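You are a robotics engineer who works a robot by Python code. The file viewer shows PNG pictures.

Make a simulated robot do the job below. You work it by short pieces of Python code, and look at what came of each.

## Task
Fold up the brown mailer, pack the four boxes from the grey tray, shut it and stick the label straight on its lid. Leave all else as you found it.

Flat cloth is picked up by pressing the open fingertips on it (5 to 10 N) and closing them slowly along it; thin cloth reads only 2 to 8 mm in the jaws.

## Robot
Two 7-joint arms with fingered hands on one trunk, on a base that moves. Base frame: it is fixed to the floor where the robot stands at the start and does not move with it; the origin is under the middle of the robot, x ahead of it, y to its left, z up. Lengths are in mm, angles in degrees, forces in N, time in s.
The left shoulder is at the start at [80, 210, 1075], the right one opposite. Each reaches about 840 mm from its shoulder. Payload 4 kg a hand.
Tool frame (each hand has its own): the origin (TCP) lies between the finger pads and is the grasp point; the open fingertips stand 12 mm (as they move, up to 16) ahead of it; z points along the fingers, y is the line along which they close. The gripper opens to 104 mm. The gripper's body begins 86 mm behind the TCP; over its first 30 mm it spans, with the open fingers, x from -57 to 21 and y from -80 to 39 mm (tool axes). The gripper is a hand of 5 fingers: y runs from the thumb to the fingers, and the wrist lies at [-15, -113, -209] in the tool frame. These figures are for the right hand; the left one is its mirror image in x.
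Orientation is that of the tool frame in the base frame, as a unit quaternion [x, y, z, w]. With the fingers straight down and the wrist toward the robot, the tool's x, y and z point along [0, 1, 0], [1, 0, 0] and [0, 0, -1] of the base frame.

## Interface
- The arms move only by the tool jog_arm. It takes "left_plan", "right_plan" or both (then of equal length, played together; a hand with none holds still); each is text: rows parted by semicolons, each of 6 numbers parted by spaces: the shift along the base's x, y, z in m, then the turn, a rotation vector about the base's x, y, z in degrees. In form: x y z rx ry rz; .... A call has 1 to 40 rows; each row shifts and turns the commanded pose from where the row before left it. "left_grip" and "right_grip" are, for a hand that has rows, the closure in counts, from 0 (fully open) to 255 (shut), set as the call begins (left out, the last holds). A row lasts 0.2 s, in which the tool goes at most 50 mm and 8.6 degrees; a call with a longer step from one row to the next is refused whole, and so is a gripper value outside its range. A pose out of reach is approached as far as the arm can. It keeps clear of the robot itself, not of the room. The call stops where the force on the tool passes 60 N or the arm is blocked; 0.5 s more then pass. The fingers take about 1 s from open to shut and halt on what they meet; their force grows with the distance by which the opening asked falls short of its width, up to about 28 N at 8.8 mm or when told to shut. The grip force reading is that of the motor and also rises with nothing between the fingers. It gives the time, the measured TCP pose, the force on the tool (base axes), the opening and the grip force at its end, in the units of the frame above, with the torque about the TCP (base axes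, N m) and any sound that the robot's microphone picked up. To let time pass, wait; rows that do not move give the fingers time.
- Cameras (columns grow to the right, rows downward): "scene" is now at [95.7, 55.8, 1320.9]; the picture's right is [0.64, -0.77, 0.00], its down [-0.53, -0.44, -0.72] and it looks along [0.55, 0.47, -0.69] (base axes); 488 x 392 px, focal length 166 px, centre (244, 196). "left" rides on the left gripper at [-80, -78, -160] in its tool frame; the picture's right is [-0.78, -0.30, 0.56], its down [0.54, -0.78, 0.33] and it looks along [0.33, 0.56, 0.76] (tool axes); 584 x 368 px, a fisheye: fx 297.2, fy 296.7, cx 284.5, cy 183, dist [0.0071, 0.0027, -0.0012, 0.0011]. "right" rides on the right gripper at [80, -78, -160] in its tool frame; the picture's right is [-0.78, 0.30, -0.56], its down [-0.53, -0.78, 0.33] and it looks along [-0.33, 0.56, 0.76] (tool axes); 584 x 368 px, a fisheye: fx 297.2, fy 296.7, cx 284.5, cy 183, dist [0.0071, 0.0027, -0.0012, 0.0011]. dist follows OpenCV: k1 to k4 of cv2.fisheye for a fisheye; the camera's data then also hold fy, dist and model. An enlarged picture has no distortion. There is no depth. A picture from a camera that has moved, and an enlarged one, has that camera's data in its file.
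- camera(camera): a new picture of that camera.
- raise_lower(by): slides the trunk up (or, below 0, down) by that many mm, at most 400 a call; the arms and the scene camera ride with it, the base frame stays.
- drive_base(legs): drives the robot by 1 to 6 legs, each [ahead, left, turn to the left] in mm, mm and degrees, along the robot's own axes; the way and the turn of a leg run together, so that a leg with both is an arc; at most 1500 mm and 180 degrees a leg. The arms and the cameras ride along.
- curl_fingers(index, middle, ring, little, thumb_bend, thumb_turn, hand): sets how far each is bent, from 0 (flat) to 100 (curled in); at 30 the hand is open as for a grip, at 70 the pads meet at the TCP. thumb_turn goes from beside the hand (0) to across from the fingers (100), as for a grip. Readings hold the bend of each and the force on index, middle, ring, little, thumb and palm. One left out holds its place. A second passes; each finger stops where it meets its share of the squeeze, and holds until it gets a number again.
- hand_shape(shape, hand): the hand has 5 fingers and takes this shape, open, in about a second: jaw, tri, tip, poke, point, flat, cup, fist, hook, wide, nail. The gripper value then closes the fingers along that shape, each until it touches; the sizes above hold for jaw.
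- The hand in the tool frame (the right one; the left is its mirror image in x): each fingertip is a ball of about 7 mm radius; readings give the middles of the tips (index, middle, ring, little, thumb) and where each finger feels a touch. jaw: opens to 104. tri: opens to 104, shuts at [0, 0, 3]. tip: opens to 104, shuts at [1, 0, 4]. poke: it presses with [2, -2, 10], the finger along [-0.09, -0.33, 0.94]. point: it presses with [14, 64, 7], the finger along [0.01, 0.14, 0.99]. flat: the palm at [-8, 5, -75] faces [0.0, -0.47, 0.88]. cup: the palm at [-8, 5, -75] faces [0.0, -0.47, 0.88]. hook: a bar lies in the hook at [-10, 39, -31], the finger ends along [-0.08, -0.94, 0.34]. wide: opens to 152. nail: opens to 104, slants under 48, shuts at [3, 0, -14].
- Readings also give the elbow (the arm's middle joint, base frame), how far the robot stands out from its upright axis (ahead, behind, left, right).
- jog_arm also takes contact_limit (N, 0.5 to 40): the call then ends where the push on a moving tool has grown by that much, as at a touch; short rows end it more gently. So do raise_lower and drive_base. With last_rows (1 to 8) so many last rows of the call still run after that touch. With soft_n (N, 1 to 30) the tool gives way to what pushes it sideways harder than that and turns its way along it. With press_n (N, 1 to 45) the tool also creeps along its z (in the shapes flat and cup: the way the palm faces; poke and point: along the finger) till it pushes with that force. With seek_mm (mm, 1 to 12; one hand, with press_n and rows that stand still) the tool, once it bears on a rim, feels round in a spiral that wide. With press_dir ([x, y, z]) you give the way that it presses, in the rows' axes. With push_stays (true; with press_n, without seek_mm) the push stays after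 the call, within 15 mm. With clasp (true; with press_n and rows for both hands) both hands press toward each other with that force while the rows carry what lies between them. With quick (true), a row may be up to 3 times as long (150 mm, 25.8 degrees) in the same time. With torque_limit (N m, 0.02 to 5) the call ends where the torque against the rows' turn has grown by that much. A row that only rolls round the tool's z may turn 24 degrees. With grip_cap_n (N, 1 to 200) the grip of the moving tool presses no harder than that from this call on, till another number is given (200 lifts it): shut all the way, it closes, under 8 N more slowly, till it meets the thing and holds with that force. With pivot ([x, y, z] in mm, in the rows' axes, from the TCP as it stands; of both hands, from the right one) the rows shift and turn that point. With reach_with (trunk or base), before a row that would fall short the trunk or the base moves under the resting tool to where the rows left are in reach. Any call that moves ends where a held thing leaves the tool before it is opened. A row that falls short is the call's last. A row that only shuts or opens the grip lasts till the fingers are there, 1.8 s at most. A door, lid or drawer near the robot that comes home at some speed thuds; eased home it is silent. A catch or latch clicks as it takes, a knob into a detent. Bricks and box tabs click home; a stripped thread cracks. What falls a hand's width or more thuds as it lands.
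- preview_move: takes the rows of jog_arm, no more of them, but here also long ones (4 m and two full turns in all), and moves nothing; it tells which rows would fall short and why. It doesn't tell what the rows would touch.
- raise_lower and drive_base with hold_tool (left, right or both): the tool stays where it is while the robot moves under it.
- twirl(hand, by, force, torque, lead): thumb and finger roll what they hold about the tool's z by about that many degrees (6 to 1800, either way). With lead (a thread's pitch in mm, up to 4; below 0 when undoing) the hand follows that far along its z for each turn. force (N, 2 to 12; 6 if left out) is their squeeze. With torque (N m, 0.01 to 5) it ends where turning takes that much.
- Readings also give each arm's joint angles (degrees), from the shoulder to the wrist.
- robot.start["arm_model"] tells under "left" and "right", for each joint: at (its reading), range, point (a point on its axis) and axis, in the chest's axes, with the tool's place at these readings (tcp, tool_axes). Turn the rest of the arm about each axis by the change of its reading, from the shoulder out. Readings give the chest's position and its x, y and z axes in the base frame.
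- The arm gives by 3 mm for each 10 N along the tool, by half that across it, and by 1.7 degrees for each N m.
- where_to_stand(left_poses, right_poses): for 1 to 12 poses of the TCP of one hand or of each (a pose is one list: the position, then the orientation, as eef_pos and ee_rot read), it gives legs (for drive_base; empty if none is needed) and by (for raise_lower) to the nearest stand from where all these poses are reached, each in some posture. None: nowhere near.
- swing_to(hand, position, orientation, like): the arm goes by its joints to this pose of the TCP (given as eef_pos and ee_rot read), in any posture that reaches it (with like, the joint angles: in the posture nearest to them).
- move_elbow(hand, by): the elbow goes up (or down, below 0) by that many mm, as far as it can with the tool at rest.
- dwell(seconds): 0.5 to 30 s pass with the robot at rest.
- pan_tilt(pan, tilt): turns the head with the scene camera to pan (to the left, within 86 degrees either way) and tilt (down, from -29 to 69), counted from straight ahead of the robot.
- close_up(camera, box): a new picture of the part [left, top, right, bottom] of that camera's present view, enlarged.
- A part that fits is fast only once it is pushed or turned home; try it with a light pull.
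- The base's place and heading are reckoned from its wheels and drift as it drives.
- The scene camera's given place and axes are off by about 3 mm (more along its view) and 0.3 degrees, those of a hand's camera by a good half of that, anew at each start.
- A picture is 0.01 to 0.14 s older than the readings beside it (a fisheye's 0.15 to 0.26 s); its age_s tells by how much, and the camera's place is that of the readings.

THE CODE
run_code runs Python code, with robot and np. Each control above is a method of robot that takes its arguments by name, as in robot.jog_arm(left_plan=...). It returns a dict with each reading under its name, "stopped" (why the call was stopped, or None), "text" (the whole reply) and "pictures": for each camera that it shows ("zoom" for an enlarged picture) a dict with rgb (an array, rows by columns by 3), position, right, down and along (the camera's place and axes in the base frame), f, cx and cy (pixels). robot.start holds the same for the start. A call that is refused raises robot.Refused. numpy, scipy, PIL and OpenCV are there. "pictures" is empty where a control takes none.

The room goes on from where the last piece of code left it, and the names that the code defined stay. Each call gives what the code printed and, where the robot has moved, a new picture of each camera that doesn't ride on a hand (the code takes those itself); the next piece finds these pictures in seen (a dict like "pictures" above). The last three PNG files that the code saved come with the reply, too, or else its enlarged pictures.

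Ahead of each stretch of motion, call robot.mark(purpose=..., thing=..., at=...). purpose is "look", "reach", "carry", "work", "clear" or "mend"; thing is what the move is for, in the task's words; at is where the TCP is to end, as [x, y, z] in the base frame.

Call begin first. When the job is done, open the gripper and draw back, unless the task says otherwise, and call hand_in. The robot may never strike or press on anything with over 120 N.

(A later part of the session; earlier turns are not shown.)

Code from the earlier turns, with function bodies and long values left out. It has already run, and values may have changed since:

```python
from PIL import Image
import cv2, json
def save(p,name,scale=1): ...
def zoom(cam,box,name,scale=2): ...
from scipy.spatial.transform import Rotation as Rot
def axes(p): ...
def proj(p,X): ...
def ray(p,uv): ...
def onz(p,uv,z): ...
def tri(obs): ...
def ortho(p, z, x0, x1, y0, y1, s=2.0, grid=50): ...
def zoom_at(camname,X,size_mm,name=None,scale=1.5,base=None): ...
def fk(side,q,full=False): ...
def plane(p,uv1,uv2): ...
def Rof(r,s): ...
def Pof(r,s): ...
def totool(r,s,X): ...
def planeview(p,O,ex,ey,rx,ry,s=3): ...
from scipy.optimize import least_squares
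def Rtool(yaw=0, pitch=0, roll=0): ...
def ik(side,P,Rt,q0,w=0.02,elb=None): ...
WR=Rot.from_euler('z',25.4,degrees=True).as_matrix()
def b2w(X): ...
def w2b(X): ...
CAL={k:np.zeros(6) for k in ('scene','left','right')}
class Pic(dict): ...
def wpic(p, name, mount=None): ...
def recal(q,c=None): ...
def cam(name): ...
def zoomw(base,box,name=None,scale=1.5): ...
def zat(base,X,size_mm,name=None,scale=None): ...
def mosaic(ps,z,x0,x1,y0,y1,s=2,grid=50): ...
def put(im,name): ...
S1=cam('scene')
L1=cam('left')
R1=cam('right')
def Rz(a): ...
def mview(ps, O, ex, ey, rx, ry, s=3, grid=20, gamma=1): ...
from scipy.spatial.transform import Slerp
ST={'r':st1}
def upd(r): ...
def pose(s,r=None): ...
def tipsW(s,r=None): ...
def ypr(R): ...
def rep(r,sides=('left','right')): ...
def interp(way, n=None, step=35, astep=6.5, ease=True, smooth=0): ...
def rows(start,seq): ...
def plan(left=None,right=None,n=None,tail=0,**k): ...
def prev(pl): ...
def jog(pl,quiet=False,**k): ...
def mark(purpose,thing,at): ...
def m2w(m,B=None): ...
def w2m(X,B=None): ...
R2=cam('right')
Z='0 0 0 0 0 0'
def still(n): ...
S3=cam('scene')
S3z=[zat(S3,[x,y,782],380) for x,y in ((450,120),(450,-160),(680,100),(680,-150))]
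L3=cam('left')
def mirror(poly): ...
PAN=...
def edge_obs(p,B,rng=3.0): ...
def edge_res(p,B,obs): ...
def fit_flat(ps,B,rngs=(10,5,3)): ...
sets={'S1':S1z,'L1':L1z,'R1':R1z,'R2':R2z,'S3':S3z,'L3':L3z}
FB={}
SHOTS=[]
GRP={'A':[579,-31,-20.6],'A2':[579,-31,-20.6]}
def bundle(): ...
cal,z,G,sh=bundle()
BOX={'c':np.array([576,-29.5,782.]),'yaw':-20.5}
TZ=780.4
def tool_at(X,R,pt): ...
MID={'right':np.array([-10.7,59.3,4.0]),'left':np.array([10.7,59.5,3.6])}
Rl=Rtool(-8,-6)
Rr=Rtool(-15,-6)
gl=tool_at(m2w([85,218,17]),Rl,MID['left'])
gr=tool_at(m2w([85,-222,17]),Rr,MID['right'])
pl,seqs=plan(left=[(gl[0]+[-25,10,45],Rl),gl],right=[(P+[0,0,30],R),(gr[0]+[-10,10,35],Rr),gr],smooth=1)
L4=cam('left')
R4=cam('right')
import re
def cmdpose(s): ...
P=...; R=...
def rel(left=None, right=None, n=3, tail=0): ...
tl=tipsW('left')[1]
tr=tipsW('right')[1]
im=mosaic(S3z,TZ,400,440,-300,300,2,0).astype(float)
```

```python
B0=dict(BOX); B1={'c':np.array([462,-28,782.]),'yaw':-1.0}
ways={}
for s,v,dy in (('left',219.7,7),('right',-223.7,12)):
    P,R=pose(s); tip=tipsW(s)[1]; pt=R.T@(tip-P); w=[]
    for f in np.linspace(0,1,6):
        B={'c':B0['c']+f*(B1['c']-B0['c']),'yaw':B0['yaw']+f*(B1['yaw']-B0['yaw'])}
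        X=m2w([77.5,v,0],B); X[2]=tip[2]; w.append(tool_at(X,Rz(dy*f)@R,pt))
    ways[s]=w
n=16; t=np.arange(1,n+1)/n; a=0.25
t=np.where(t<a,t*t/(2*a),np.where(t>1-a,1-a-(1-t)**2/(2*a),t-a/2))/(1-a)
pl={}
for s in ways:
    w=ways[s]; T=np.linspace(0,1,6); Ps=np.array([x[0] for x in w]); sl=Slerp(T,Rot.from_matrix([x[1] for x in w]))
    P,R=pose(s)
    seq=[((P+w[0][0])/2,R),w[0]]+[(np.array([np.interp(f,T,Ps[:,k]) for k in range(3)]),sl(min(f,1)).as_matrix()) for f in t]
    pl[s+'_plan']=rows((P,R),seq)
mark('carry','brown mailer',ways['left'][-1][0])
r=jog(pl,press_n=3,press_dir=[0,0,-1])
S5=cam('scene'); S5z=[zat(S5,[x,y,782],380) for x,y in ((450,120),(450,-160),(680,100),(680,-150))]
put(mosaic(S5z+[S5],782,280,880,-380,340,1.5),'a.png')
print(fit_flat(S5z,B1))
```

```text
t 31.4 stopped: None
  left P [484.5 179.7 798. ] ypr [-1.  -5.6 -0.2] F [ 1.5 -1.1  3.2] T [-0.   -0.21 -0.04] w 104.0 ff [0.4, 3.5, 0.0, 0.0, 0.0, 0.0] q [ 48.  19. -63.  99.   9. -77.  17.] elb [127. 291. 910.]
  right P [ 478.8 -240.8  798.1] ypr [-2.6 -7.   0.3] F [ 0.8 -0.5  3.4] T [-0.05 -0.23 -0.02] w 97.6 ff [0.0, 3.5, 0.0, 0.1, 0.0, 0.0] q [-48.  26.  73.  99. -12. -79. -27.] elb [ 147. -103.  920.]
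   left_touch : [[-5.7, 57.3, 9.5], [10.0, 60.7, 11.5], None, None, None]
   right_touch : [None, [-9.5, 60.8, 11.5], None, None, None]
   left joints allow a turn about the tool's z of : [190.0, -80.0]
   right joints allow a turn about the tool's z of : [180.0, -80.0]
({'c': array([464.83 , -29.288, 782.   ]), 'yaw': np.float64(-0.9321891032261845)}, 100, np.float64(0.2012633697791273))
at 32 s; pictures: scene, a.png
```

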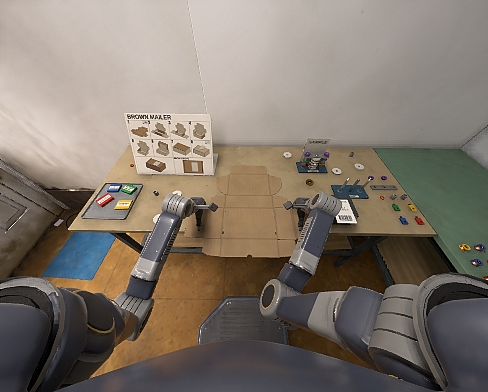

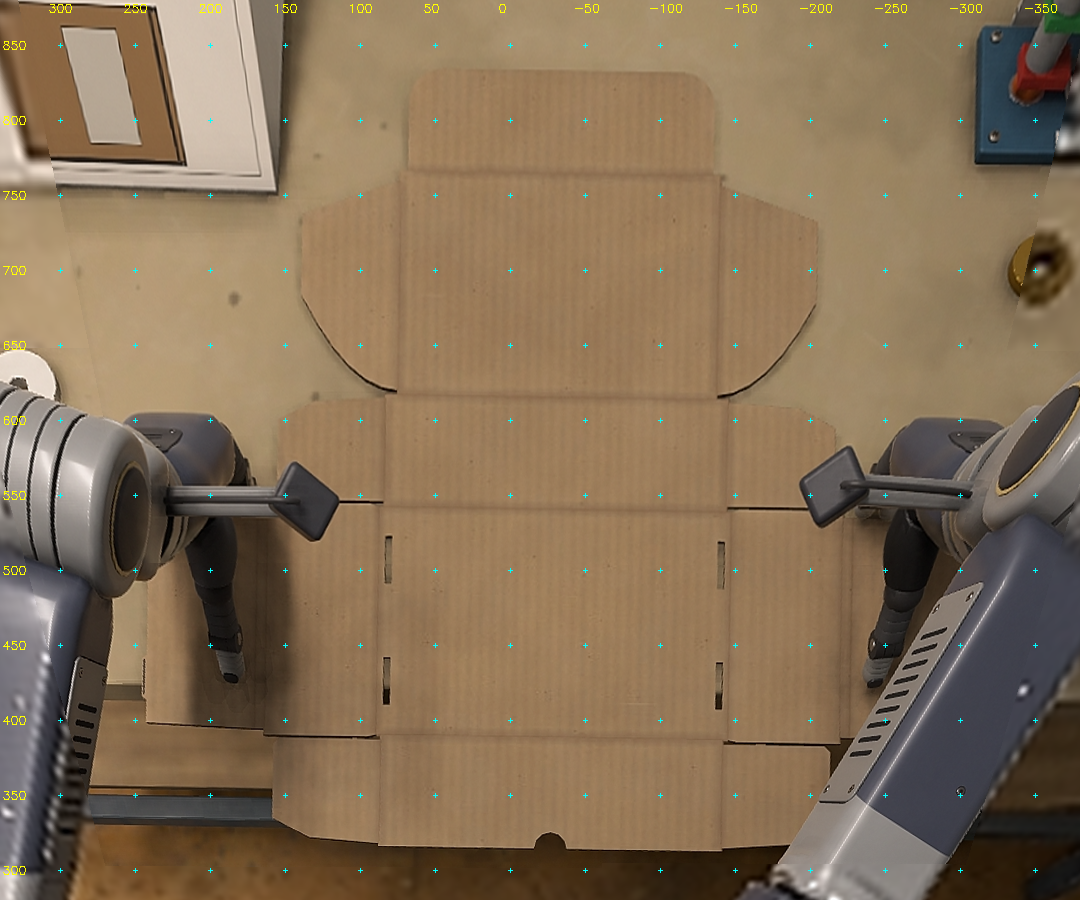

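```python
BOX={'c':np.array([464.8,-29.3,782.]),'yaw':-0.93}
def Rm_(yaw=0,pitch=0,roll=0,B=None): return Rz((B or BOX)['yaw'])@Rtool(yaw,pitch,roll)
Rr=Rm_(70,-2); gr=(m2w([-45.5,-48,19]),Rr)
Rl=Rm_(-70,8); gl=tool_at(m2w([150,215,50]),Rl,[-18,106,-19])
Pl,Rl0=pose('left'); Pr,Rr0=pose('right')
pl,seqs=plan(left=[(Pl+[5,0,28],Rl0),gl],right=[(Pr+[0,0,28],Rr0),(gr[0]+[5,-20,15],Rm_(60,-2)),gr],smooth=1)
print(len(seqs['left'])); prev(pl)
mark('reach','brown mailer',gr[0])
r=jog(pl,left_grip=0,right_grip=0)
r=upd(robot.hand_shape(shape='flat',hand='left')); rep(r)
print(r['left_fingertips'],r['left_bend'],r['right_fingertips'])
print(w2m(tipsW('left'))); print(w2m(tipsW('right')))
S6=cam('scene'); a=zat(S6,pose('left')[0]+[0,0,50],450,'a.png')
R6=cam('right'); save(R6,'b.png',1.5); L6=cam('left'); save(L6,'c.png',1.5)
```

```text
16
every row is in reach
left fingertips at the last pose, as now bent (base frame): [[509.0, 728.0, 800.0], [520.0, 741.0, 799.0], [533.0, 751.0, 804.0], [540.0, 766.0, 822.0], [431.0, 816.0, 786.0]]
right fingertips at the last pose, as now bent (base frame): [[450.0, 427.0, 795.0], [466.0, 427.0, 794.0], [484.0, 429.0, 798.0], [499.0, 429.0, 817.0], [465.0, 310.0, 802.0]]
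t 37.1 stopped: None
  left P [600.  286.1 796.8] ypr [-70.9   7.6  -0.1] F [-1.  -0.6  1.4] T [0.09 0.08 0.03] w 103.4 ff [0.0, 0.0, 0.0, 0.1, 2.7, 0.0] q [ 35.  58. -46.  30.  84. -79. -93.] elb [ 274.  366. 1024.]
  right P [417.5 -76.  800.4] ypr [69.  -2.6  0.1] F [-0.2 -0.   0.1] T [-0.01  0.03  0.  ] w 97.6 ff [0.1, 0.0, 0.0, 0.0, 0.0, 0.1] q [-54.  19.  60.  98.  17. -98. -71.] elb [ 113. -125.  908.]
   left_touch : [None, None, None, None, [-1.0, -59.8, 7.5]]
   left joints allow a turn about the tool's z of : [10.0, -200.0]
   right joints allow a turn about the tool's z of : [250.0, -30.0]
t 38.0 stopped: None
  left P [601.2 287.7 795.4] ypr [-70.9   7.6  -0.1] F [ 0.3 -0.1  0.9] T [ 0.   -0.02 -0.02] w 0.1 ff [0.0, 0.0, 0.0, 0.1, 0.0, 0.0] q [ 35.  58. -46.  30.  84. -79. -93.] elb [ 273.  362. 1025.]
  right P [417.8 -76.  800.6] ypr [68.8 -2.6  0.1] F [0.8 0.4 0.2] T [ 0.01  0.   -0.01] w 97.6 ff [0.1, 0.0, 0.0, 0.1, 0.1, 0.0] q [-54.  19.  60.  98.  17. -98. -71.] elb [ 113. -125.  908.]
[[-10.0, 91.1, -19.3], [9.8, 103.4, -17.2], [32.5, 95.3, -20.2], [53.5, 70.6, -29.9], [-48.0, 51.8, -43.6]] [3.0, 2.0, 2.0, 7.0, 33.0, 17.0] [[6.1, 59.4, 2.1], [-10.8, 59.4, 3.7], [-28.1, 59.2, -0.5], [-43.4, 56.8, -18.6], [-0.2, -58.8, 0.7]]
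[[151.981 233.363  44.632]
 [174.853 228.424  44.132]
 [193.301 244.114  45.974]
 [204.226 275.519  52.261]
 [101.885 259.998  63.603]]
[[ -31.517   10.196   13.783]
 [ -15.687    4.284   12.156]
 [   0.55    -1.707   16.331]
 [  14.394   -8.477   34.496]
 [ -66.402 -102.717   20.603]]
at 39 s; pictures: scene, a.png, b.png, c.png
```

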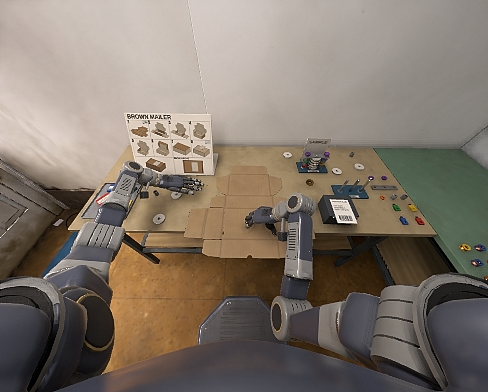

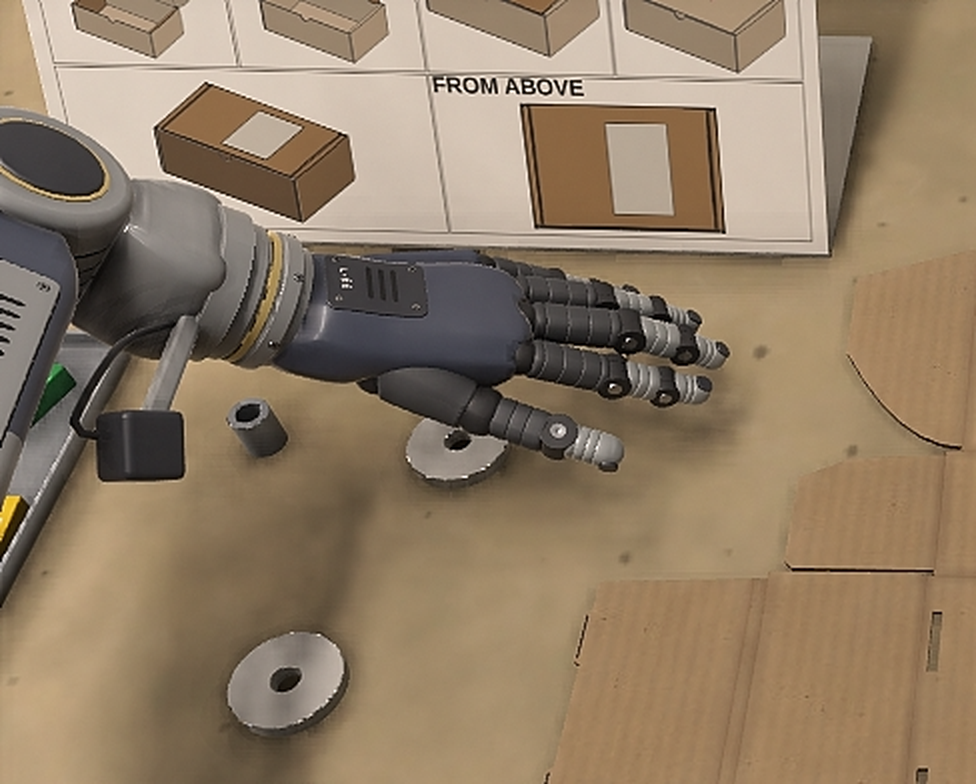

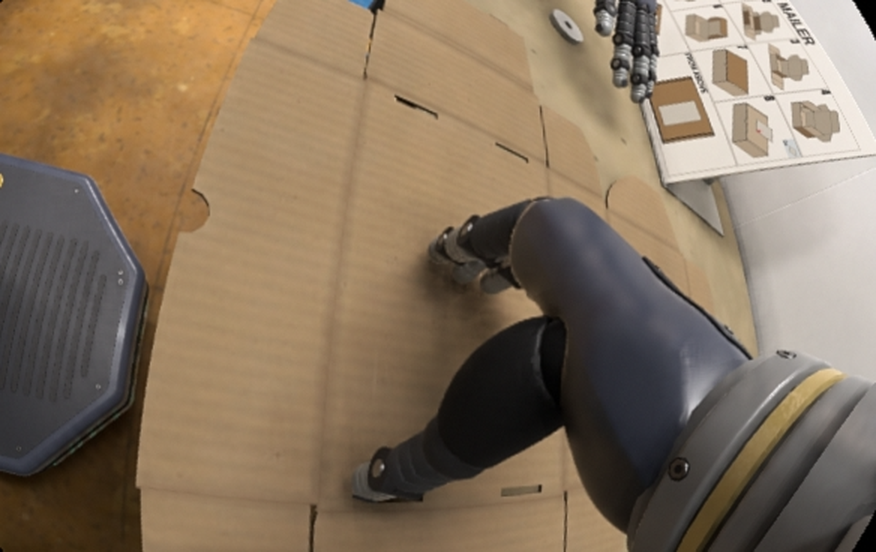

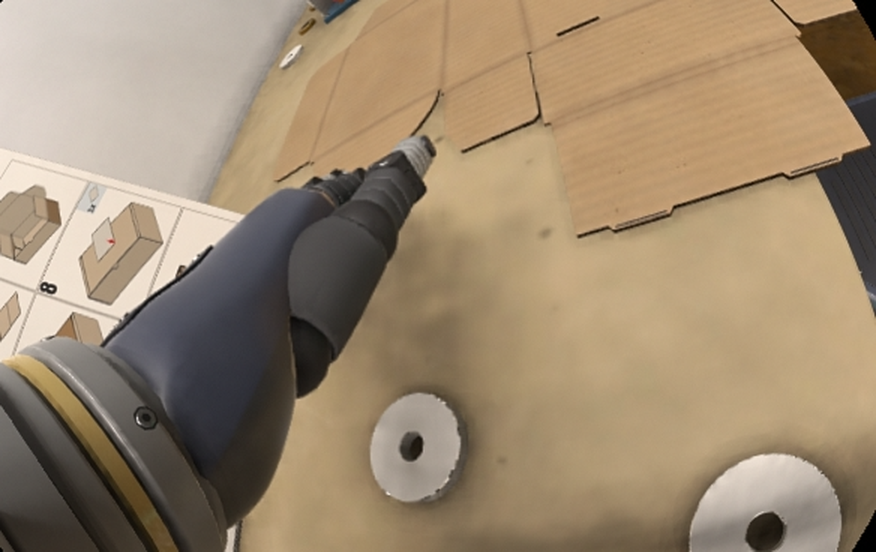

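```python
# ---------- blank model
HINGE={'front':('base',(-76,0),(0,1)),'back':('base',(76,0),(0,-1)),'lid':('back',(150.5,0),(0,-1)),'tuck':('lid',(299.5,0),(0,-1)),
 'dustL':('lid',(0,107),(1,0)),'dustR':('lid',(0,-107),(-1,0)),'earFL':('front',(0,114.7),(1,0)),'earFR':('front',(0,-114.7),(-1,0)),
 'earBL':('back',(0,114.7),(1,0)),'earBR':('back',(0,-114.7),(-1,0)),'outL':('base',(0,118),(1,0)),'spL':('outL',(0,193),(1,0)),'inL':('spL',(0,199.3),(1,0)),
 'outR':('base',(0,-118),(-1,0)),'spR':('outR',(0,-193),(-1,0)),'inR':('spR',(0,-199.3),(-1,0))}
ANG={k:0. for k in HINGE}
def frames(A,B=None):
    B=B or BOX; R=Rz(B['yaw']); t=B['c']-[0,0,0.8]
    tl=A.get('tilt',0)
    if tl:
        Rt=Rot.from_euler('y',-tl,degrees=True).as_matrix(); p=np.array([-44,0,-0.8]); t=t+R@(p-Rt@p); R=R@Rt
    F={'base':(R,t)}
    for k,(par,p,a) in HINGE.items():
        Rp,tp=F[par]; p=np.array([*p,0.]); Rk=Rot.from_rotvec(np.array([*a,0.])*np.radians(A[k])).as_matrix()
        F[k]=(Rp@Rk,tp+Rp@(p-Rk@p))
    return F
def pt(panel,u,v,w=0,A=None,B=None):
    R,t=frames(A or ANG,B)[panel]; return R@np.array([u,v,w],float)+t
def polydist(poly,q):
    a=np.array(poly,float); b=np.roll(a,-1,0); d=b-a
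    t=np.clip(((q[:,None]-a)*d).sum(-1)/(d*d).sum(-1),0,1); dd=np.linalg.norm(q[:,None]-a-t[...,None]*d,axis=-1).min(1)
    c=((a[:,1]>q[:,None,1])!=(b[:,1]>q[:,None,1]))&(q[:,None,0]<a[:,0]+(q[:,None,1]-a[:,1])*d[:,0]/np.where(d[:,1]==0,1e-9,d[:,1]))
    return np.where(c.sum(1)%2==1,0,dd)
# ---------- hand model (right hand; left mirrored)
MCP=np.array([[6,27,-66],[-12,29,-67],[-30,26,-68],[-46,18,-70.]]); FLEN=[80,90,84,67]
def hand_local(s,tips):
    T=np.array(tips,float).copy()
    if s=='left': T[:,0]*=-1
    S=[]
    def chain(nm,pts,r0,r1):
        pts=np.array(pts,float); L=np.r_[0,np.cumsum(np.linalg.norm(np.diff(pts,axis=0),axis=1))]
        for l in np.linspace(0,L[-1],max(2,int(L[-1]/6)+1)):
            S.append((nm+('_tip' if l>L[-1]-1 and nm in('index','middle','ring','little','thumb') else ''),[np.interp(l,L,pts[:,k]) for k in range(3)],r0+(r1-r0)*l/L[-1]))
    def bent(a,b,L,out):
        d=np.linalg.norm(b-a); e=(b-a)/d; o=out(e); o=o-e*(o@e); o/=np.linalg.norm(o)
        l1,l2=0.53*L,0.47*L
        if d>=L: return [a,b]
        x=(d*d+l1*l1-l2*l2)/(2*d); h=np.sqrt(max(0,l1*l1-x*x))*0.85; m=a+e*x+o*h
        return [a,m,(m+b)/2+o*h*0.25+e*h*0.15,b]
    for i,nm in enumerate(('index','middle','ring','little')):
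        chain(nm,bent(MCP[i],T[i],FLEN[i],lambda e:np.array([0,e[2],-e[1]])),9.5,7.3)
    cmc=np.array([8,-32,-96.]); side=np.clip(T[4][0]/45,0,1)
    pts=bent(cmc,T[4],106,lambda e:np.array([0.2+side,-(1-side),0.4*(1-side)]))
    chain('thumb',pts,14,8)
    for m,x in zip(MCP,(0,-10,-20,-30)): chain('palm',[m+[0,-4,-4],[x,-48,-122]],12,17)
    chain('wrist',[[-15,-58,-136],[-15,-100,-192]],33,38)
    S.append(('wrist',[-15,-113,-209],58)); S.append(('cam',[84,-85,-170],27)); chain('cam',[[15,-82,-165],[70,-85,-170]],10,10)
    N=np.array([x[0] for x in S]); C=np.array([x[1] for x in S],float); Rr=np.array([x[2] for x in S],float)
    if s=='left': C[:,0]*=-1
    return N,C,Rr
def hand(s,P,R,tips=None):
    N,C,Rr=hand_local(s,ST['r'][s+'_fingertips'] if tips is None else tips); return N,C@R.T+P,Rr
OBST={'dispenser':([455,-480,TZ],[575,-352,TZ+92]),'washer1':([597,300,TZ],[649,352,TZ+9]),'washer2':([460,345,TZ],[512,397,TZ+9]),'card':([752,153,TZ],[900,560,TZ+300])}
def boxd(C,lo,hi):
    q=np.maximum(np.array(lo)-C,C-np.array(hi)); return np.linalg.norm(np.maximum(q,0),axis=1)+np.minimum(q.max(1),0)
def clear(H,A=None,B=None,lim=6,other=None,skip=()):
    N,C,Rr=H; out={}
    for k,(R,t) in frames(A or ANG,B).items():
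        if k in skip: continue
        q=(C-t)@R; out[k]=np.hypot(polydist(PAN[k],q[:,:2]),q[:,2])-Rr-0.8
    C2=C.copy(); C2[:,0]-=0.016*C[:,1]
    out['table']=boxd(C2,[420,-900,TZ-22],[1100,900,TZ])-Rr
    for k,(lo,hi) in OBST.items(): out[k]=boxd(C,lo,hi)-Rr
    if other is not None: out['other']=(np.linalg.norm(C[:,None]-other[1],axis=-1)-other[2]).min(1)-Rr
    return ' '.join('%s:%s %.0f;'%(k,N[d.argmin()],d.min()) for k,d in out.items() if d.min()<(lim if k!='other' else 30))
def overlay(p,name=None,A=None,B=None,hands=(),scale=2,panels=None):
    im=np.ascontiguousarray(np.array(Image.fromarray(p['rgb']).resize((int(p['rgb'].shape[1]*scale),int(p['rgb'].shape[0]*scale)),Image.LANCZOS)))
    if A is not False:
        for k,(R,t) in frames(A or ANG,B).items():
            if panels and k not in panels: continue
            a=np.array(PAN[k],float); a=np.vstack([np.linspace(a[i],a[(i+1)%len(a)],5) for i in range(len(a))])
            uv=proj(p,np.c_[a,np.zeros(len(a))]@R.T+t)*scale
            if np.isfinite(uv).all() and np.abs(uv).max()<1e5: cv2.polylines(im,[np.round((uv-.5)*16).astype(np.int32)],True,(0,255,255),1,cv2.LINE_AA,4)
    for N,C,Rr in hands:
        uv=proj(p,C)*scale; d=(C-p['position'])@p['along']
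        for u,dd,r_ in list(zip(uv,d,Rr))[::2]:
            if np.isfinite(u).all() and dd>40: cv2.circle(im,(int(u[0]),int(u[1])),int(r_*p['f']*scale/dd),(255,80,80),1,cv2.LINE_AA)
    if name: put(im,name)
    return im
a=zat(S6,[500,130,830],700); overlay(a,'a.png',hands=[hand(s,*pose(s)) for s in('left','right')])
print('washer now',onz(L6,(417/1.5,447/1.5),TZ+6),onz(L6,(765/1.5,532/1.5),TZ+6))
print('washer before',onz(L1,(596/1.5,174/1.5),TZ+6),onz(L1,(625/1.5,281/1.5),TZ+6))
for s in ('left','right'): print(s,clear(hand(s,*pose(s)),lim=25))
```

```text
washer now [617.255 324.335 786.4  ] [483.513 368.257 786.4  ]
washer before [621.576 326.385 786.4  ] [484.808 370.192 786.4  ]
left 
right base:middle_tip 5; front:thumb_tip 15; earFR:thumb_tip 19; outR:thumb_tip 17; table:middle_tip 6;
at 41 s; pictures: a.png
```

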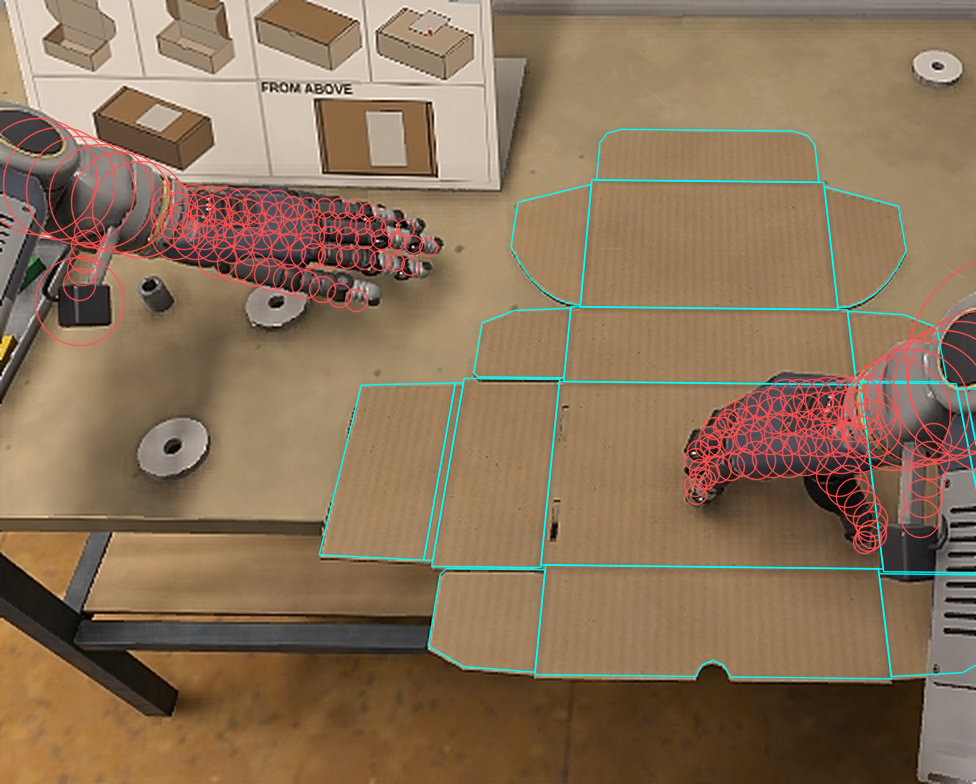

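```python
mark('work','brown mailer',m2w([-47,-48,11]))
Rr=Rm_(70,1.5); pl,_=plan(right=[(m2w([-45.5,-48,11.3]),Rr)],n=3,ease=False)
r=jog(pl); print(w2m(tipsW('right')))
P,R=pose('right'); piv=m2w([-44,0,-1.6]); ax=Rz(BOX['yaw'])[:,1]
def about(PR,piv,ax,deg):
    Q=Rot.from_rotvec(np.array(ax)*np.radians(deg)).as_matrix(); return (piv+Q@(PR[0]-piv),Q@PR[1])
seq=[(P,R)]*3+[about((P,R),piv,ax,-a) for a in (1,3,5.5,8,10.5,12,13)]
r=jog({'right_plan':rows((P,R),seq)},press_n=11,press_dir=[0,0,-1],push_stays=True); print(w2m(tipsW('right')))
L7=cam('left'); a=zat(L7,m2w([150,110,15]),260,'a.png',1.6)
S7=cam('scene'); b=zat(S7,m2w([120,0,15]),640); overlay(b,'b.png',A={**ANG,'tilt':12})
```

```text
t 41.9 stopped: None
  right P [419.5 -76.2 793. ] ypr [69.4  1.6 -0.1] F [-0.9  0.1  0.3] T [-0.02  0.02 -0.01] w 97.6 ff [0.0, 0.0, 0.1, 0.2, 0.3, 0.0] q [-55.  17.  62.  98.  23. -95. -73.] elb [ 110. -139.  902.]
   right joints allow a turn about the tool's z of : [250.0, -40.0]
[[ -30.317   10.405   10.555]
 [ -14.385    4.762    8.976]
 [   1.796   -1.355   13.189]
 [  15.207   -9.23    31.233]
 [ -64.139 -103.02     8.656]]
t 44.3 stopped: None
  right P [414.8 -76.6 792.5] ypr [ 68.6   5.8 -12.3] F [-1.1 -1.8  9.9] T [-0.36  0.11 -0.05] w 95.2 ff [0.0, 2.9, 0.0, 0.0, 7.6, 0.0] q [-66.  -2.  61. 105.  35. -75. -68.] elb [  58. -218.  896.]
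   right_still pressing with : 11
   right_touch : [None, [-7.7, 63.9, 11.2], None, None, [2.9, -65.4, 7.5]]
   right joints allow a turn about the tool's z of : [270.0, -60.0]
[[ -34.817    9.791   13.028]
 [ -17.886    5.522   14.64 ]
 [  -4.184   -2.141   22.811]
 [   4.806  -10.      43.424]
 [ -68.134 -103.445    4.054]]
at 45 s; pictures: scene, a.png, b.png
```

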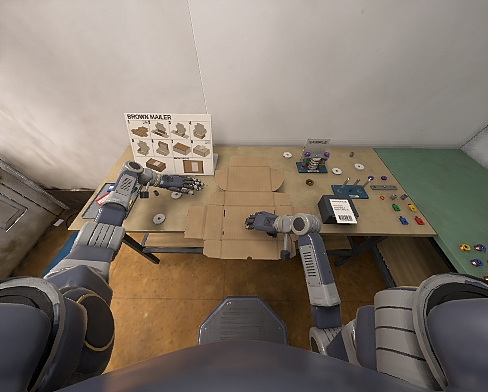

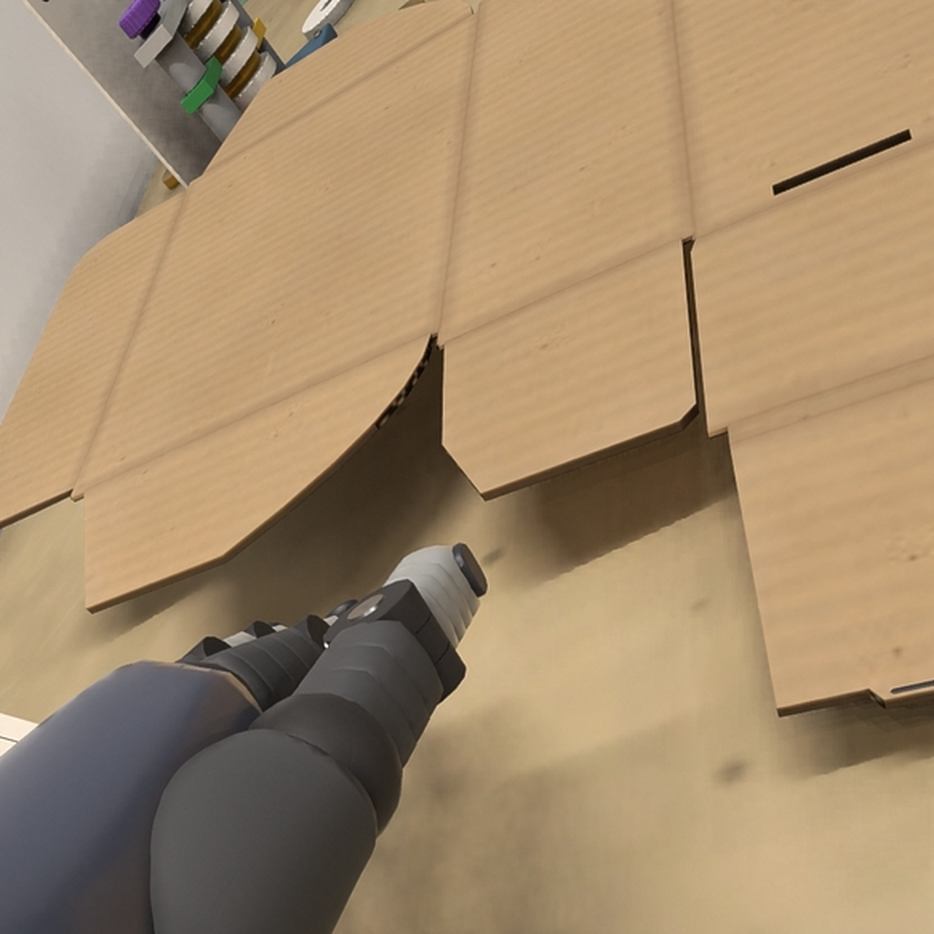

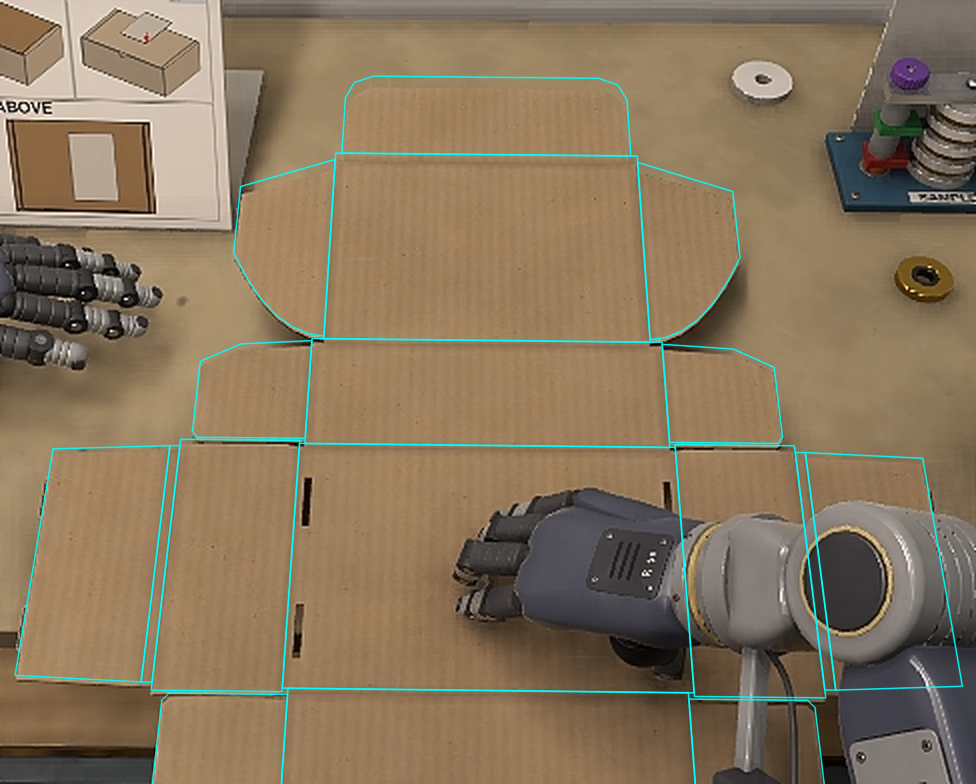

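```python
TH={'left':np.array([-48,51.8,-43.6])}
At={**ANG,'tilt':12,'back':-1,'lid':-1.5}
def ikW(s,P,R,q0=None):
    r=ST['r']; C=b2w(r['chest position']); Rc=WR.T@np.array(r['chest axes']).T
    q,e,er,el=ik(s,Rc.T@(P-C),Rc.T@R,r[s+'_joint angles'] if q0 is None else q0); return q,e,er,el+C
Ri=Rm_(-57,13)
gin=tool_at(m2w([178,133,22]),Ri,TH['left'])
gpre=tool_at(m2w([160,205,24]),Ri,TH['left'])
pl,seqs=plan(left=[gpre,gin],step=22,smooth=1)
for P,R in seqs['left']: print(np.round(w2m(P+R@TH['left'])),clear(hand('left',P,R),At,lim=14))
print(ikW('left',*gin)); prev(pl)
print(w2m(np.array(ST['r']['left_fingertips'])@gin[1].T+gin[0]))
```

```text
[105. 256.  59.] 
[117. 248.  49.] 
[133. 236.  37.] 
[147. 223.  28.] table:index_tip 8;
[158. 208.  24.] table:index_tip 4;
[165. 193.  23.] table:index_tip 4; card:little_tip 14;
[171. 175.  23.] table:index_tip 3; card:little_tip 8;
[175. 155.  22.] dustL:thumb 8; table:index_tip 3; card:little_tip 4;
[178. 139.  22.] dustL:thumb 3; table:index_tip 2; card:little 7;
[178. 133.  22.] dustL:thumb 1; table:index_tip 2; card:little 10;
(array([ 14.851,  55.21 , -29.225,  17.597,  79.32 , -58.026, -88.791]), np.float64(6.355287432313019e-14), np.float64(1.120021234952161e-14), array([ 304.317,  281.195, 1009.595]))
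every row is in reach
left fingertips at the last pose, as now bent (base frame): [[650.0, 633.0, 791.0], [672.0, 644.0, 793.0], [676.0, 669.0, 796.0], [665.0, 700.0, 798.0], [598.0, 630.0, 809.0]]
[[233.525 115.067   8.13 ]
 [258.953 115.02   10.208]
 [272.482 136.417  12.898]
 [275.283 170.294  15.106]
 [186.057 133.997  26.617]]
at 47 s; pictures: scene
```

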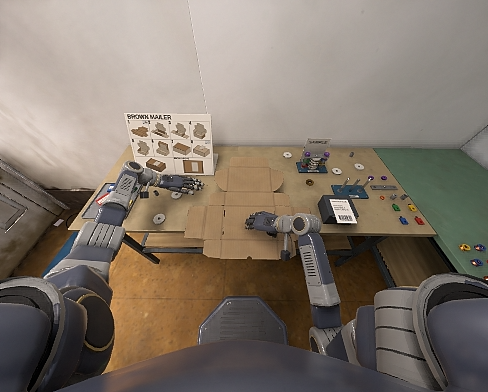

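```python
print(ST['r']['left_fingertips'],ST['r']['left_bend'])
TH['left']=np.array(ST['r']['left_fingertips'][4])
Ri=Rm_(-62,13)
gin=tool_at(m2w([174,132,25]),Ri,TH['left'])
gpre=tool_at(m2w([156,200,29]),Ri,TH['left'])
pl,seqs=plan(left=[gpre,gin],step=22,smooth=1)
for P,R in seqs['left']: print(np.round(w2m(P+R@TH['left'])),clear(hand('left',P,R),At,lim=22))
print(ikW('left',*gin)); prev(pl)
print(w2m(np.array(ST['r']['left_fingertips'])@gin[1].T+gin[0]))
```

```text
[[-11.2, 92.8, -19.9], [10.1, 106.8, -18.8], [33.1, 97.1, -23.8], [53.9, 71.4, -32.0], [-40.7, 56.3, -47.3]] [2.0, 0.0, 0.0, 4.0, 32.0, 0.0]
[112. 254.  64.] 
[121. 246.  54.] 
[133. 233.  43.] table:index_tip 17;
[144. 220.  34.] table:index_tip 9;
[153. 205.  30.] table:index_tip 5;
[160. 189.  28.] earBL:thumb_tip 21; table:index_tip 4;
[166. 172.  26.] dustL:middle 19; earBL:thumb_tip 20; table:index_tip 2; card:little_tip 19;
[170. 152.  25.] dustL:thumb_tip 9; earBL:thumb 18; table:index_tip 1; card:little_tip 15;
[173. 137.  25.] dustL:thumb 5; earBL:thumb 17; table:index_tip 1; card:little 20;
[174. 132.  25.] lid:thumb_tip 22; dustL:thumb 3; earBL:thumb 16; table:index_tip 1;
(array([ 13.178,  57.919, -27.133,  11.583,  79.77 , -61.652, -95.372]), np.float64(2.5421149729252077e-13), np.float64(3.0083848088238495e-14), array([ 314.499,  275.813, 1020.696]))
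every row is in reach
left fingertips at the last pose, as now bent (base frame): [[640.0, 622.0, 790.0], [663.0, 631.0, 792.0], [669.0, 655.0, 795.0], [661.0, 687.0, 797.0], [588.0, 624.0, 808.0]]
[[219.637 109.006   6.513]
 [244.964 106.742   8.59 ]
 [260.307 126.878  11.28 ]
 [266.05  160.382  13.489]
 [174.    132.     25.   ]]
at 49 s; pictures: scene
```

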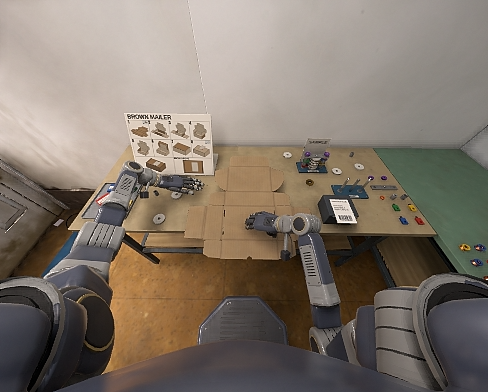

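```python
Ri=Rm_(-58,15)
gin=tool_at(m2w([170,132,28]),Ri,TH['left'])
gpre=tool_at(m2w([150,200,31]),Ri,TH['left'])
pl,seqs=plan(left=[gpre,gin],step=24,smooth=1)
for P,R in seqs['left'][-4:]: print(np.round(w2m(P+R@TH['left'])),clear(hand('left',P,R),At,lim=22))
mark('reach','brown mailer',gin[0])
r=jog(pl); rep(r,['right']); print(w2m(tipsW('left')))
L8=cam('left'); a=zat(L8,m2w([170,120,25]),260,'a.png',1.4)
S8=cam('scene'); b=zat(S8,m2w([120,40,15]),640); overlay(b,'b.png',A=At)
```

```text
[158. 176.  29.] dustL:middle 18; earBL:thumb_tip 14; table:index_tip 7;
[164. 156.  28.] dustL:thumb_tip 9; earBL:thumb 12; table:index_tip 6;
[169. 138.  28.] dustL:thumb 3; earBL:thumb 10; table:index_tip 5; card:little_tip 22;
[170. 132.  28.] lid:thumb_tip 20; dustL:thumb 1; earBL:thumb 10; table:index_tip 5;
t 52.2 stopped: None
  left P [651.3 159.  748.9] ypr [-58.8  15.1   0.1] F [ 0.2 -0.3 -1. ] T [0.   0.03 0.01] w 0.1 ff [0.0, 0.4, 0.0, 0.0, 0.1, 0.0] q [ 21.  52. -42.  26.  89. -57. -87.] elb [ 284.  306. 1000.]
   left_touch : [None, [9.6, 50.5, -76.2], None, None, None]
   right_still pressing with : 11
   right_touch : [None, [-9.4, 62.0, 12.3], None, None, [2.6, -63.7, 6.5]]
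   left joints allow a turn about the tool's z of : [10.0, -160.0]
t 52.2 stopped: None
  right P [414.6 -76.3 792.7] ypr [ 68.9   6.2 -12.5] F [-1.5 -1.4 10.8] T [-0.06 -0.01  0.08] w 95.4 ff [0.1, 5.3, 0.1, 0.0, 5.8, 0.0] q [-66.  -2.  61. 105.  36. -74. -69.] elb [  54. -222.  895.]
   left_touch : [None, [9.6, 50.5, -76.2], None, None, None]
   right_still pressing with : 11
   right_touch : [None, [-9.4, 62.0, 12.3], None, None, [2.6, -63.7, 6.5]]
   left joints allow a turn about the tool's z of : [10.0, -160.0]
[[218.747 113.823  10.218]
 [243.386 114.82   13.56 ]
 [257.92  134.727  15.186]
 [261.195 168.609  16.463]
 [171.202 133.989  27.132]]
at 53 s; pictures: scene, a.png, b.png
```

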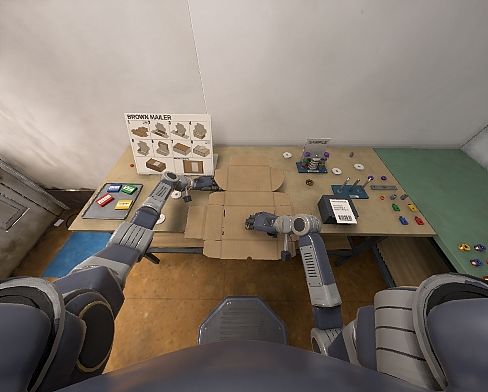

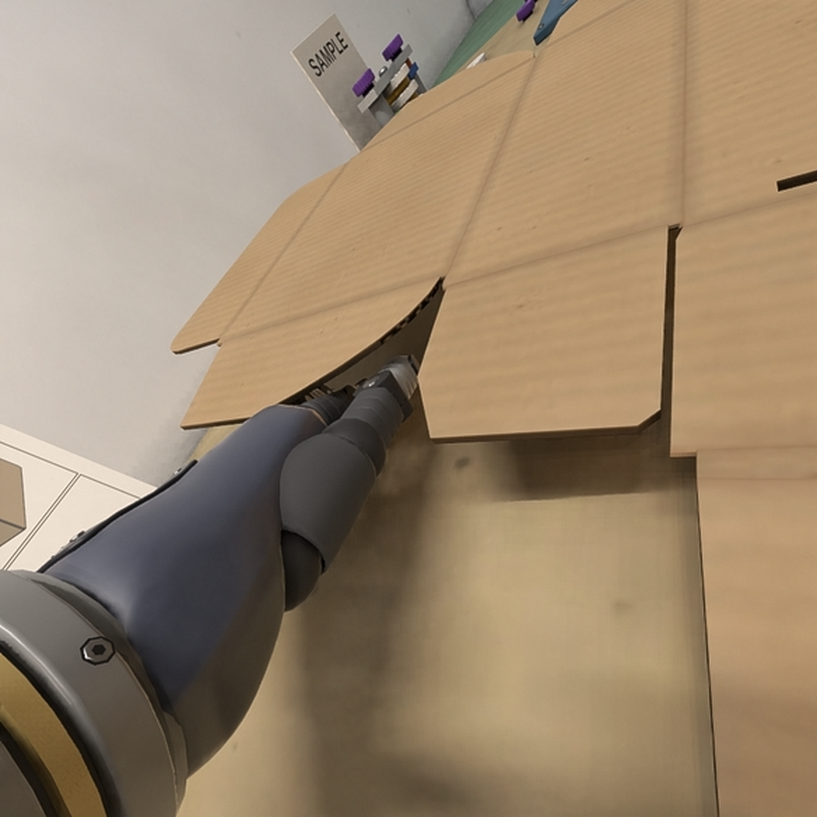

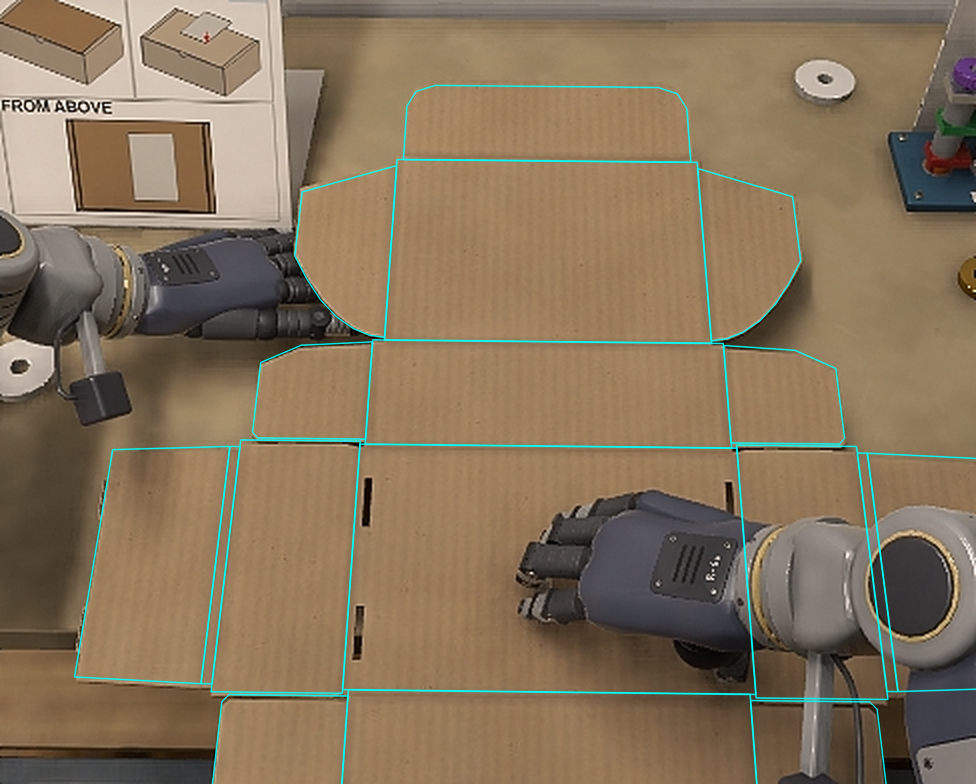

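```python
MCP=np.array([[7,27,-69],[-10,33,-73],[-29,28,-72],[-46,18,-72.]]); FLEN=[80,90,84,66]
FLAT={'left':np.array(ST['r']['left_fingertips'])}; FLAT['right']=FLAT['left']*[-1,1,1]
def cplan(left=None,right=None,n=None,tail=0,**k):
    # like plan(), but counted from the commanded pose (for a hand that is loaded)
    ways={s:[cmdpose(s)]+list(w) for s,w in (('left',left),('right',right)) if w is not None}
    if n is None: n=max(len(interp(w,**k)) for w in ways.values())
    seqs={s:interp(w,n=n,**k) for s,w in ways.items()}
    for s in seqs: seqs[s]+= [seqs[s][-1]]*tail
    return {s+'_plan':rows(ways[s][0],seqs[s]) for s in ways},seqs
Rh=Rm_(25,0); gh=tool_at(m2w([12,10,7.3]),Rh,FLAT['right'][1])
P,R=pose('right')
pl,seqs=cplan(right=[(P+[-3,0,22],R),(gh[0]+[0,0,42],Rh)],smooth=1,step=22)
for P,R in seqs['right']: print(np.round(w2m(P)),clear(hand('right',P,R),At,lim=10))
print(clear(hand('right',*seqs['right'][-1],FLAT['right']),At,lim=40))
mark('reach','brown mailer',gh[0])
r=jog(pl); r=upd(robot.hand_shape(shape='flat',hand='right')); rep(r)
print(r['right_fingertips']); print(w2m(tipsW('right')))
S9=cam('scene'); b=zat(S9,m2w([90,20,15]),640); overlay(b,'b.png',A=At)
```

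```text
[-49. -47.   9.] base:thumb_tip -1; front:thumb_tip 3; outR:thumb_tip 9; table:index_tip 6;
[-51. -48.  25.] 
[-53. -48.  33.] 
[-57. -47.  33.] 
[-60. -46.  33.] 
[-64. -44.  32.] 
[-68. -42.  32.] 
[-73. -39.  32.] 
[-78. -35.  31.] 
[-83. -30.  30.] 
[-87. -27.  30.] 
[-88. -25.  29.] 
base:middle_tip 29;
t 57.6 stopped: None
  right P [378.4 -52.9 810.7] ypr [24.1 -0.1  0.3] F [ 0.9 -0.7  0.1] T [0.01 0.02 0.02] w 98.5 ff [0.0, 0.0, 0.0, 0.1, 0.0, 0.0] q [-68.  -8.  39. 117.   1. -73.   7.] elb [  44. -264.  901.]
   left_touch : [None, [8.6, 52.5, -76.2], None, None, None]
   right joints allow a turn about the tool's z of : [210.0, -80.0]
t 58.5 stopped: None
  left P [651.7 159.  748.5] ypr [-58.8  15.    0. ] F [-0.3 -0.3 -0.6] T [-0.01  0.04  0.02] w 0.1 ff [0.0, 0.4, 0.1, 0.0, 0.0, 0.0] q [ 21.  52. -42.  26.  89. -57. -87.] elb [287. 306. 998.]
  right P [378.5 -52.9 810.7] ypr [24.1 -0.1  0.3] F [ 0.5  0.4 -0.4] T [-0.   -0.01 -0.02] w 0.0 ff [0.1, 0.0, 0.1, 0.0, 0.0, 0.1] q [-68.  -8.  39. 117.   1. -73.   7.] elb [  44. -264.  901.]
   left_touch : [None, [8.6, 51.9, -75.2], None, None, None]
[[11.2, 90.9, -18.5], [-10.8, 104.0, -16.2], [-31.6, 94.4, -21.0], [-52.7, 72.0, -30.7], [47.9, 52.7, -44.5]]
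[[ -8.195  23.571  47.074]
 [ 12.974   9.192  44.623]
 [ 13.098 -13.737  49.326]
 [  1.773 -42.374  58.953]
 [-58.225  40.548  73.359]]
at 59 s; pictures: scene, b.png
```

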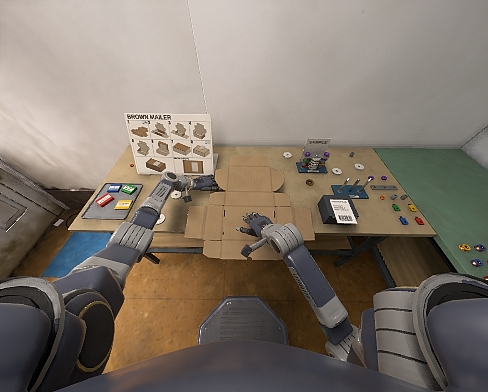

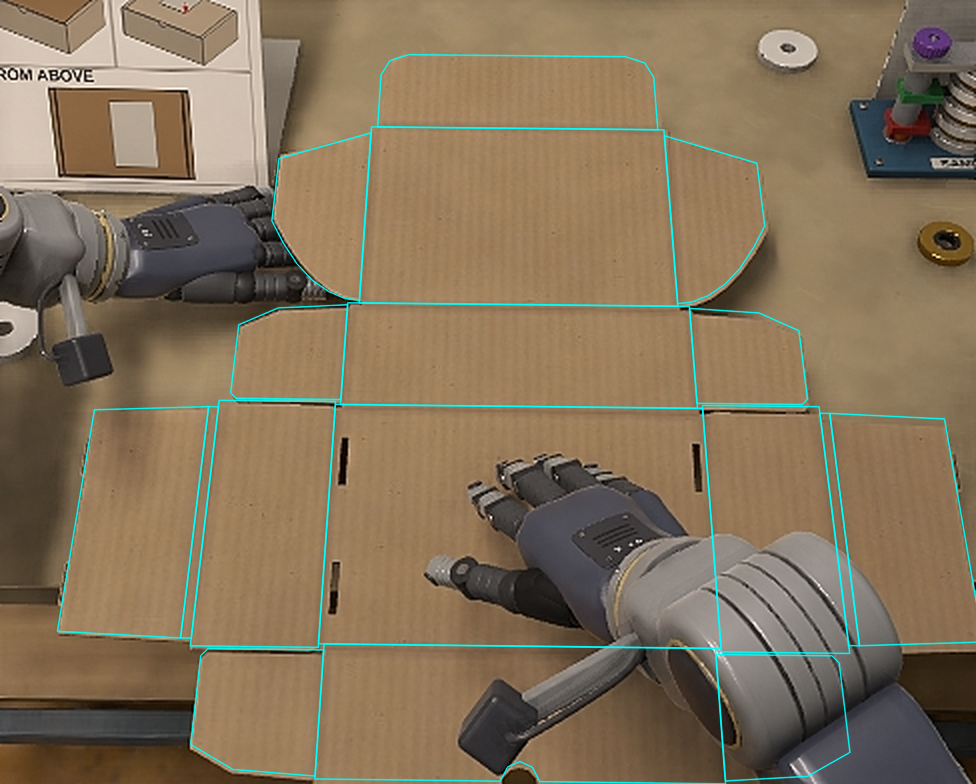

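```python
mark('work','brown mailer',gh[0])
r=jog(rel(right=[0,0,-33],n=5)); rep(r,['left']); print(w2m(tipsW('right')))
r=jog({'right_plan':still(4)},press_n=10,press_dir=[0,0,-1],push_stays=True); rep(r,['left']); print(w2m(tipsW('right')))
S9=cam('scene'); b=zat(S9,m2w([90,20,15]),640); overlay(b,'b.png',A={**ANG,'back':20})
L9=cam('left'); a=zat(L9,m2w([150,120,35]),300,'a.png',1.4)
```

```text
t 60.0 stopped: None
  right P [375.3 -53.6 780.3] ypr [24.2  0.1  0.3] F [-0.1  0.   2. ] T [ 0.05 -0.15  0.02] w 0.0 ff [0.1, 1.0, 0.0, 0.0, 0.0, 0.0] q [-68. -12.  36. 113.   1. -66.  11.] elb [  40. -280.  902.]
   left_touch : [None, [9.6, 53.2, -75.4], None, None, None]
   right_touch : [None, [-11.9, 108.4, -13.6], None, None, None]
   right joints allow a turn about the tool's z of : [210.0, -90.0]
t 60.0 stopped: None
  left P [651.6 159.1 748.4] ypr [-58.8  15.    0. ] F [-0.3  0.  -0.7] T [ 0.03  0.03 -0.01] w 0.1 ff [0.0, 0.6, 0.0, 0.0, 0.0, 0.0] q [ 21.  52. -42.  26.  89. -57. -87.] elb [287. 306. 998.]
   left_touch : [None, [9.6, 53.2, -75.4], None, None, None]
   right_touch : [None, [-11.9, 108.4, -13.6], None, None, None]
   right joints allow a turn about the tool's z of : [210.0, -90.0]
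[[-10.216  24.781  18.883]
 [ 12.144  10.092  18.5  ]
 [ 13.376 -14.208  22.362]
 [ -0.477 -44.285  30.492]
 [-54.664  34.366  45.84 ]]
t 61.3 stopped: None
  right P [376.8 -53.7 773.3] ypr [24.1  0.8  0.3] F [-0.3 -0.4  3.9] T [ 0.15 -0.45 -0.05] w 0.0 ff [0.0, 4.3, 0.1, 0.1, 0.0, 0.0] q [-68. -13.  36. 112.   1. -63.  12.] elb [  38. -284.  907.]
   left_mean force : [0.17, 0.02, -1.17]
   left_touch : [None, [8.0, 52.7, -75.0], None, None, None]
   right_mean force : [-0.37, -0.84, 2.78]
   right_still pressing with : 10
   right_touch : [None, [-11.1, 108.1, -16.1], None, None, None]
   right joints allow a turn about the tool's z of : [210.0, -90.0]
t 61.3 stopped: None
  left P [651.4 158.9 748.4] ypr [-58.8  15.    0. ] F [ 0.2  0.1 -1.4] T [0.03 0.05 0.01] w 0.1 ff [0.3, 1.1, 0.0, 0.0, 0.1, 0.0] q [ 21.  52. -42.  26.  89. -57. -87.] elb [287. 306. 998.]
   left_mean force : [0.17, 0.02, -1.17]
   left_touch : [None, [8.0, 52.7, -75.0], None, None, None]
   right_mean force : [-0.37, -0.84, 2.78]
   right_still pressing with : 10
   right_touch : [None, [-11.1, 108.1, -16.1], None, None, None]
   right joints allow a turn about the tool's z of : [210.0, -90.0]
[[ -8.382  23.635  13.575]
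 [ 14.295  10.056  13.563]
 [ 14.636 -14.633  16.421]
 [  1.176 -43.694  23.3  ]
 [-53.541  33.971  39.435]]
at 61 s; pictures: scene, b.png, a.png
```

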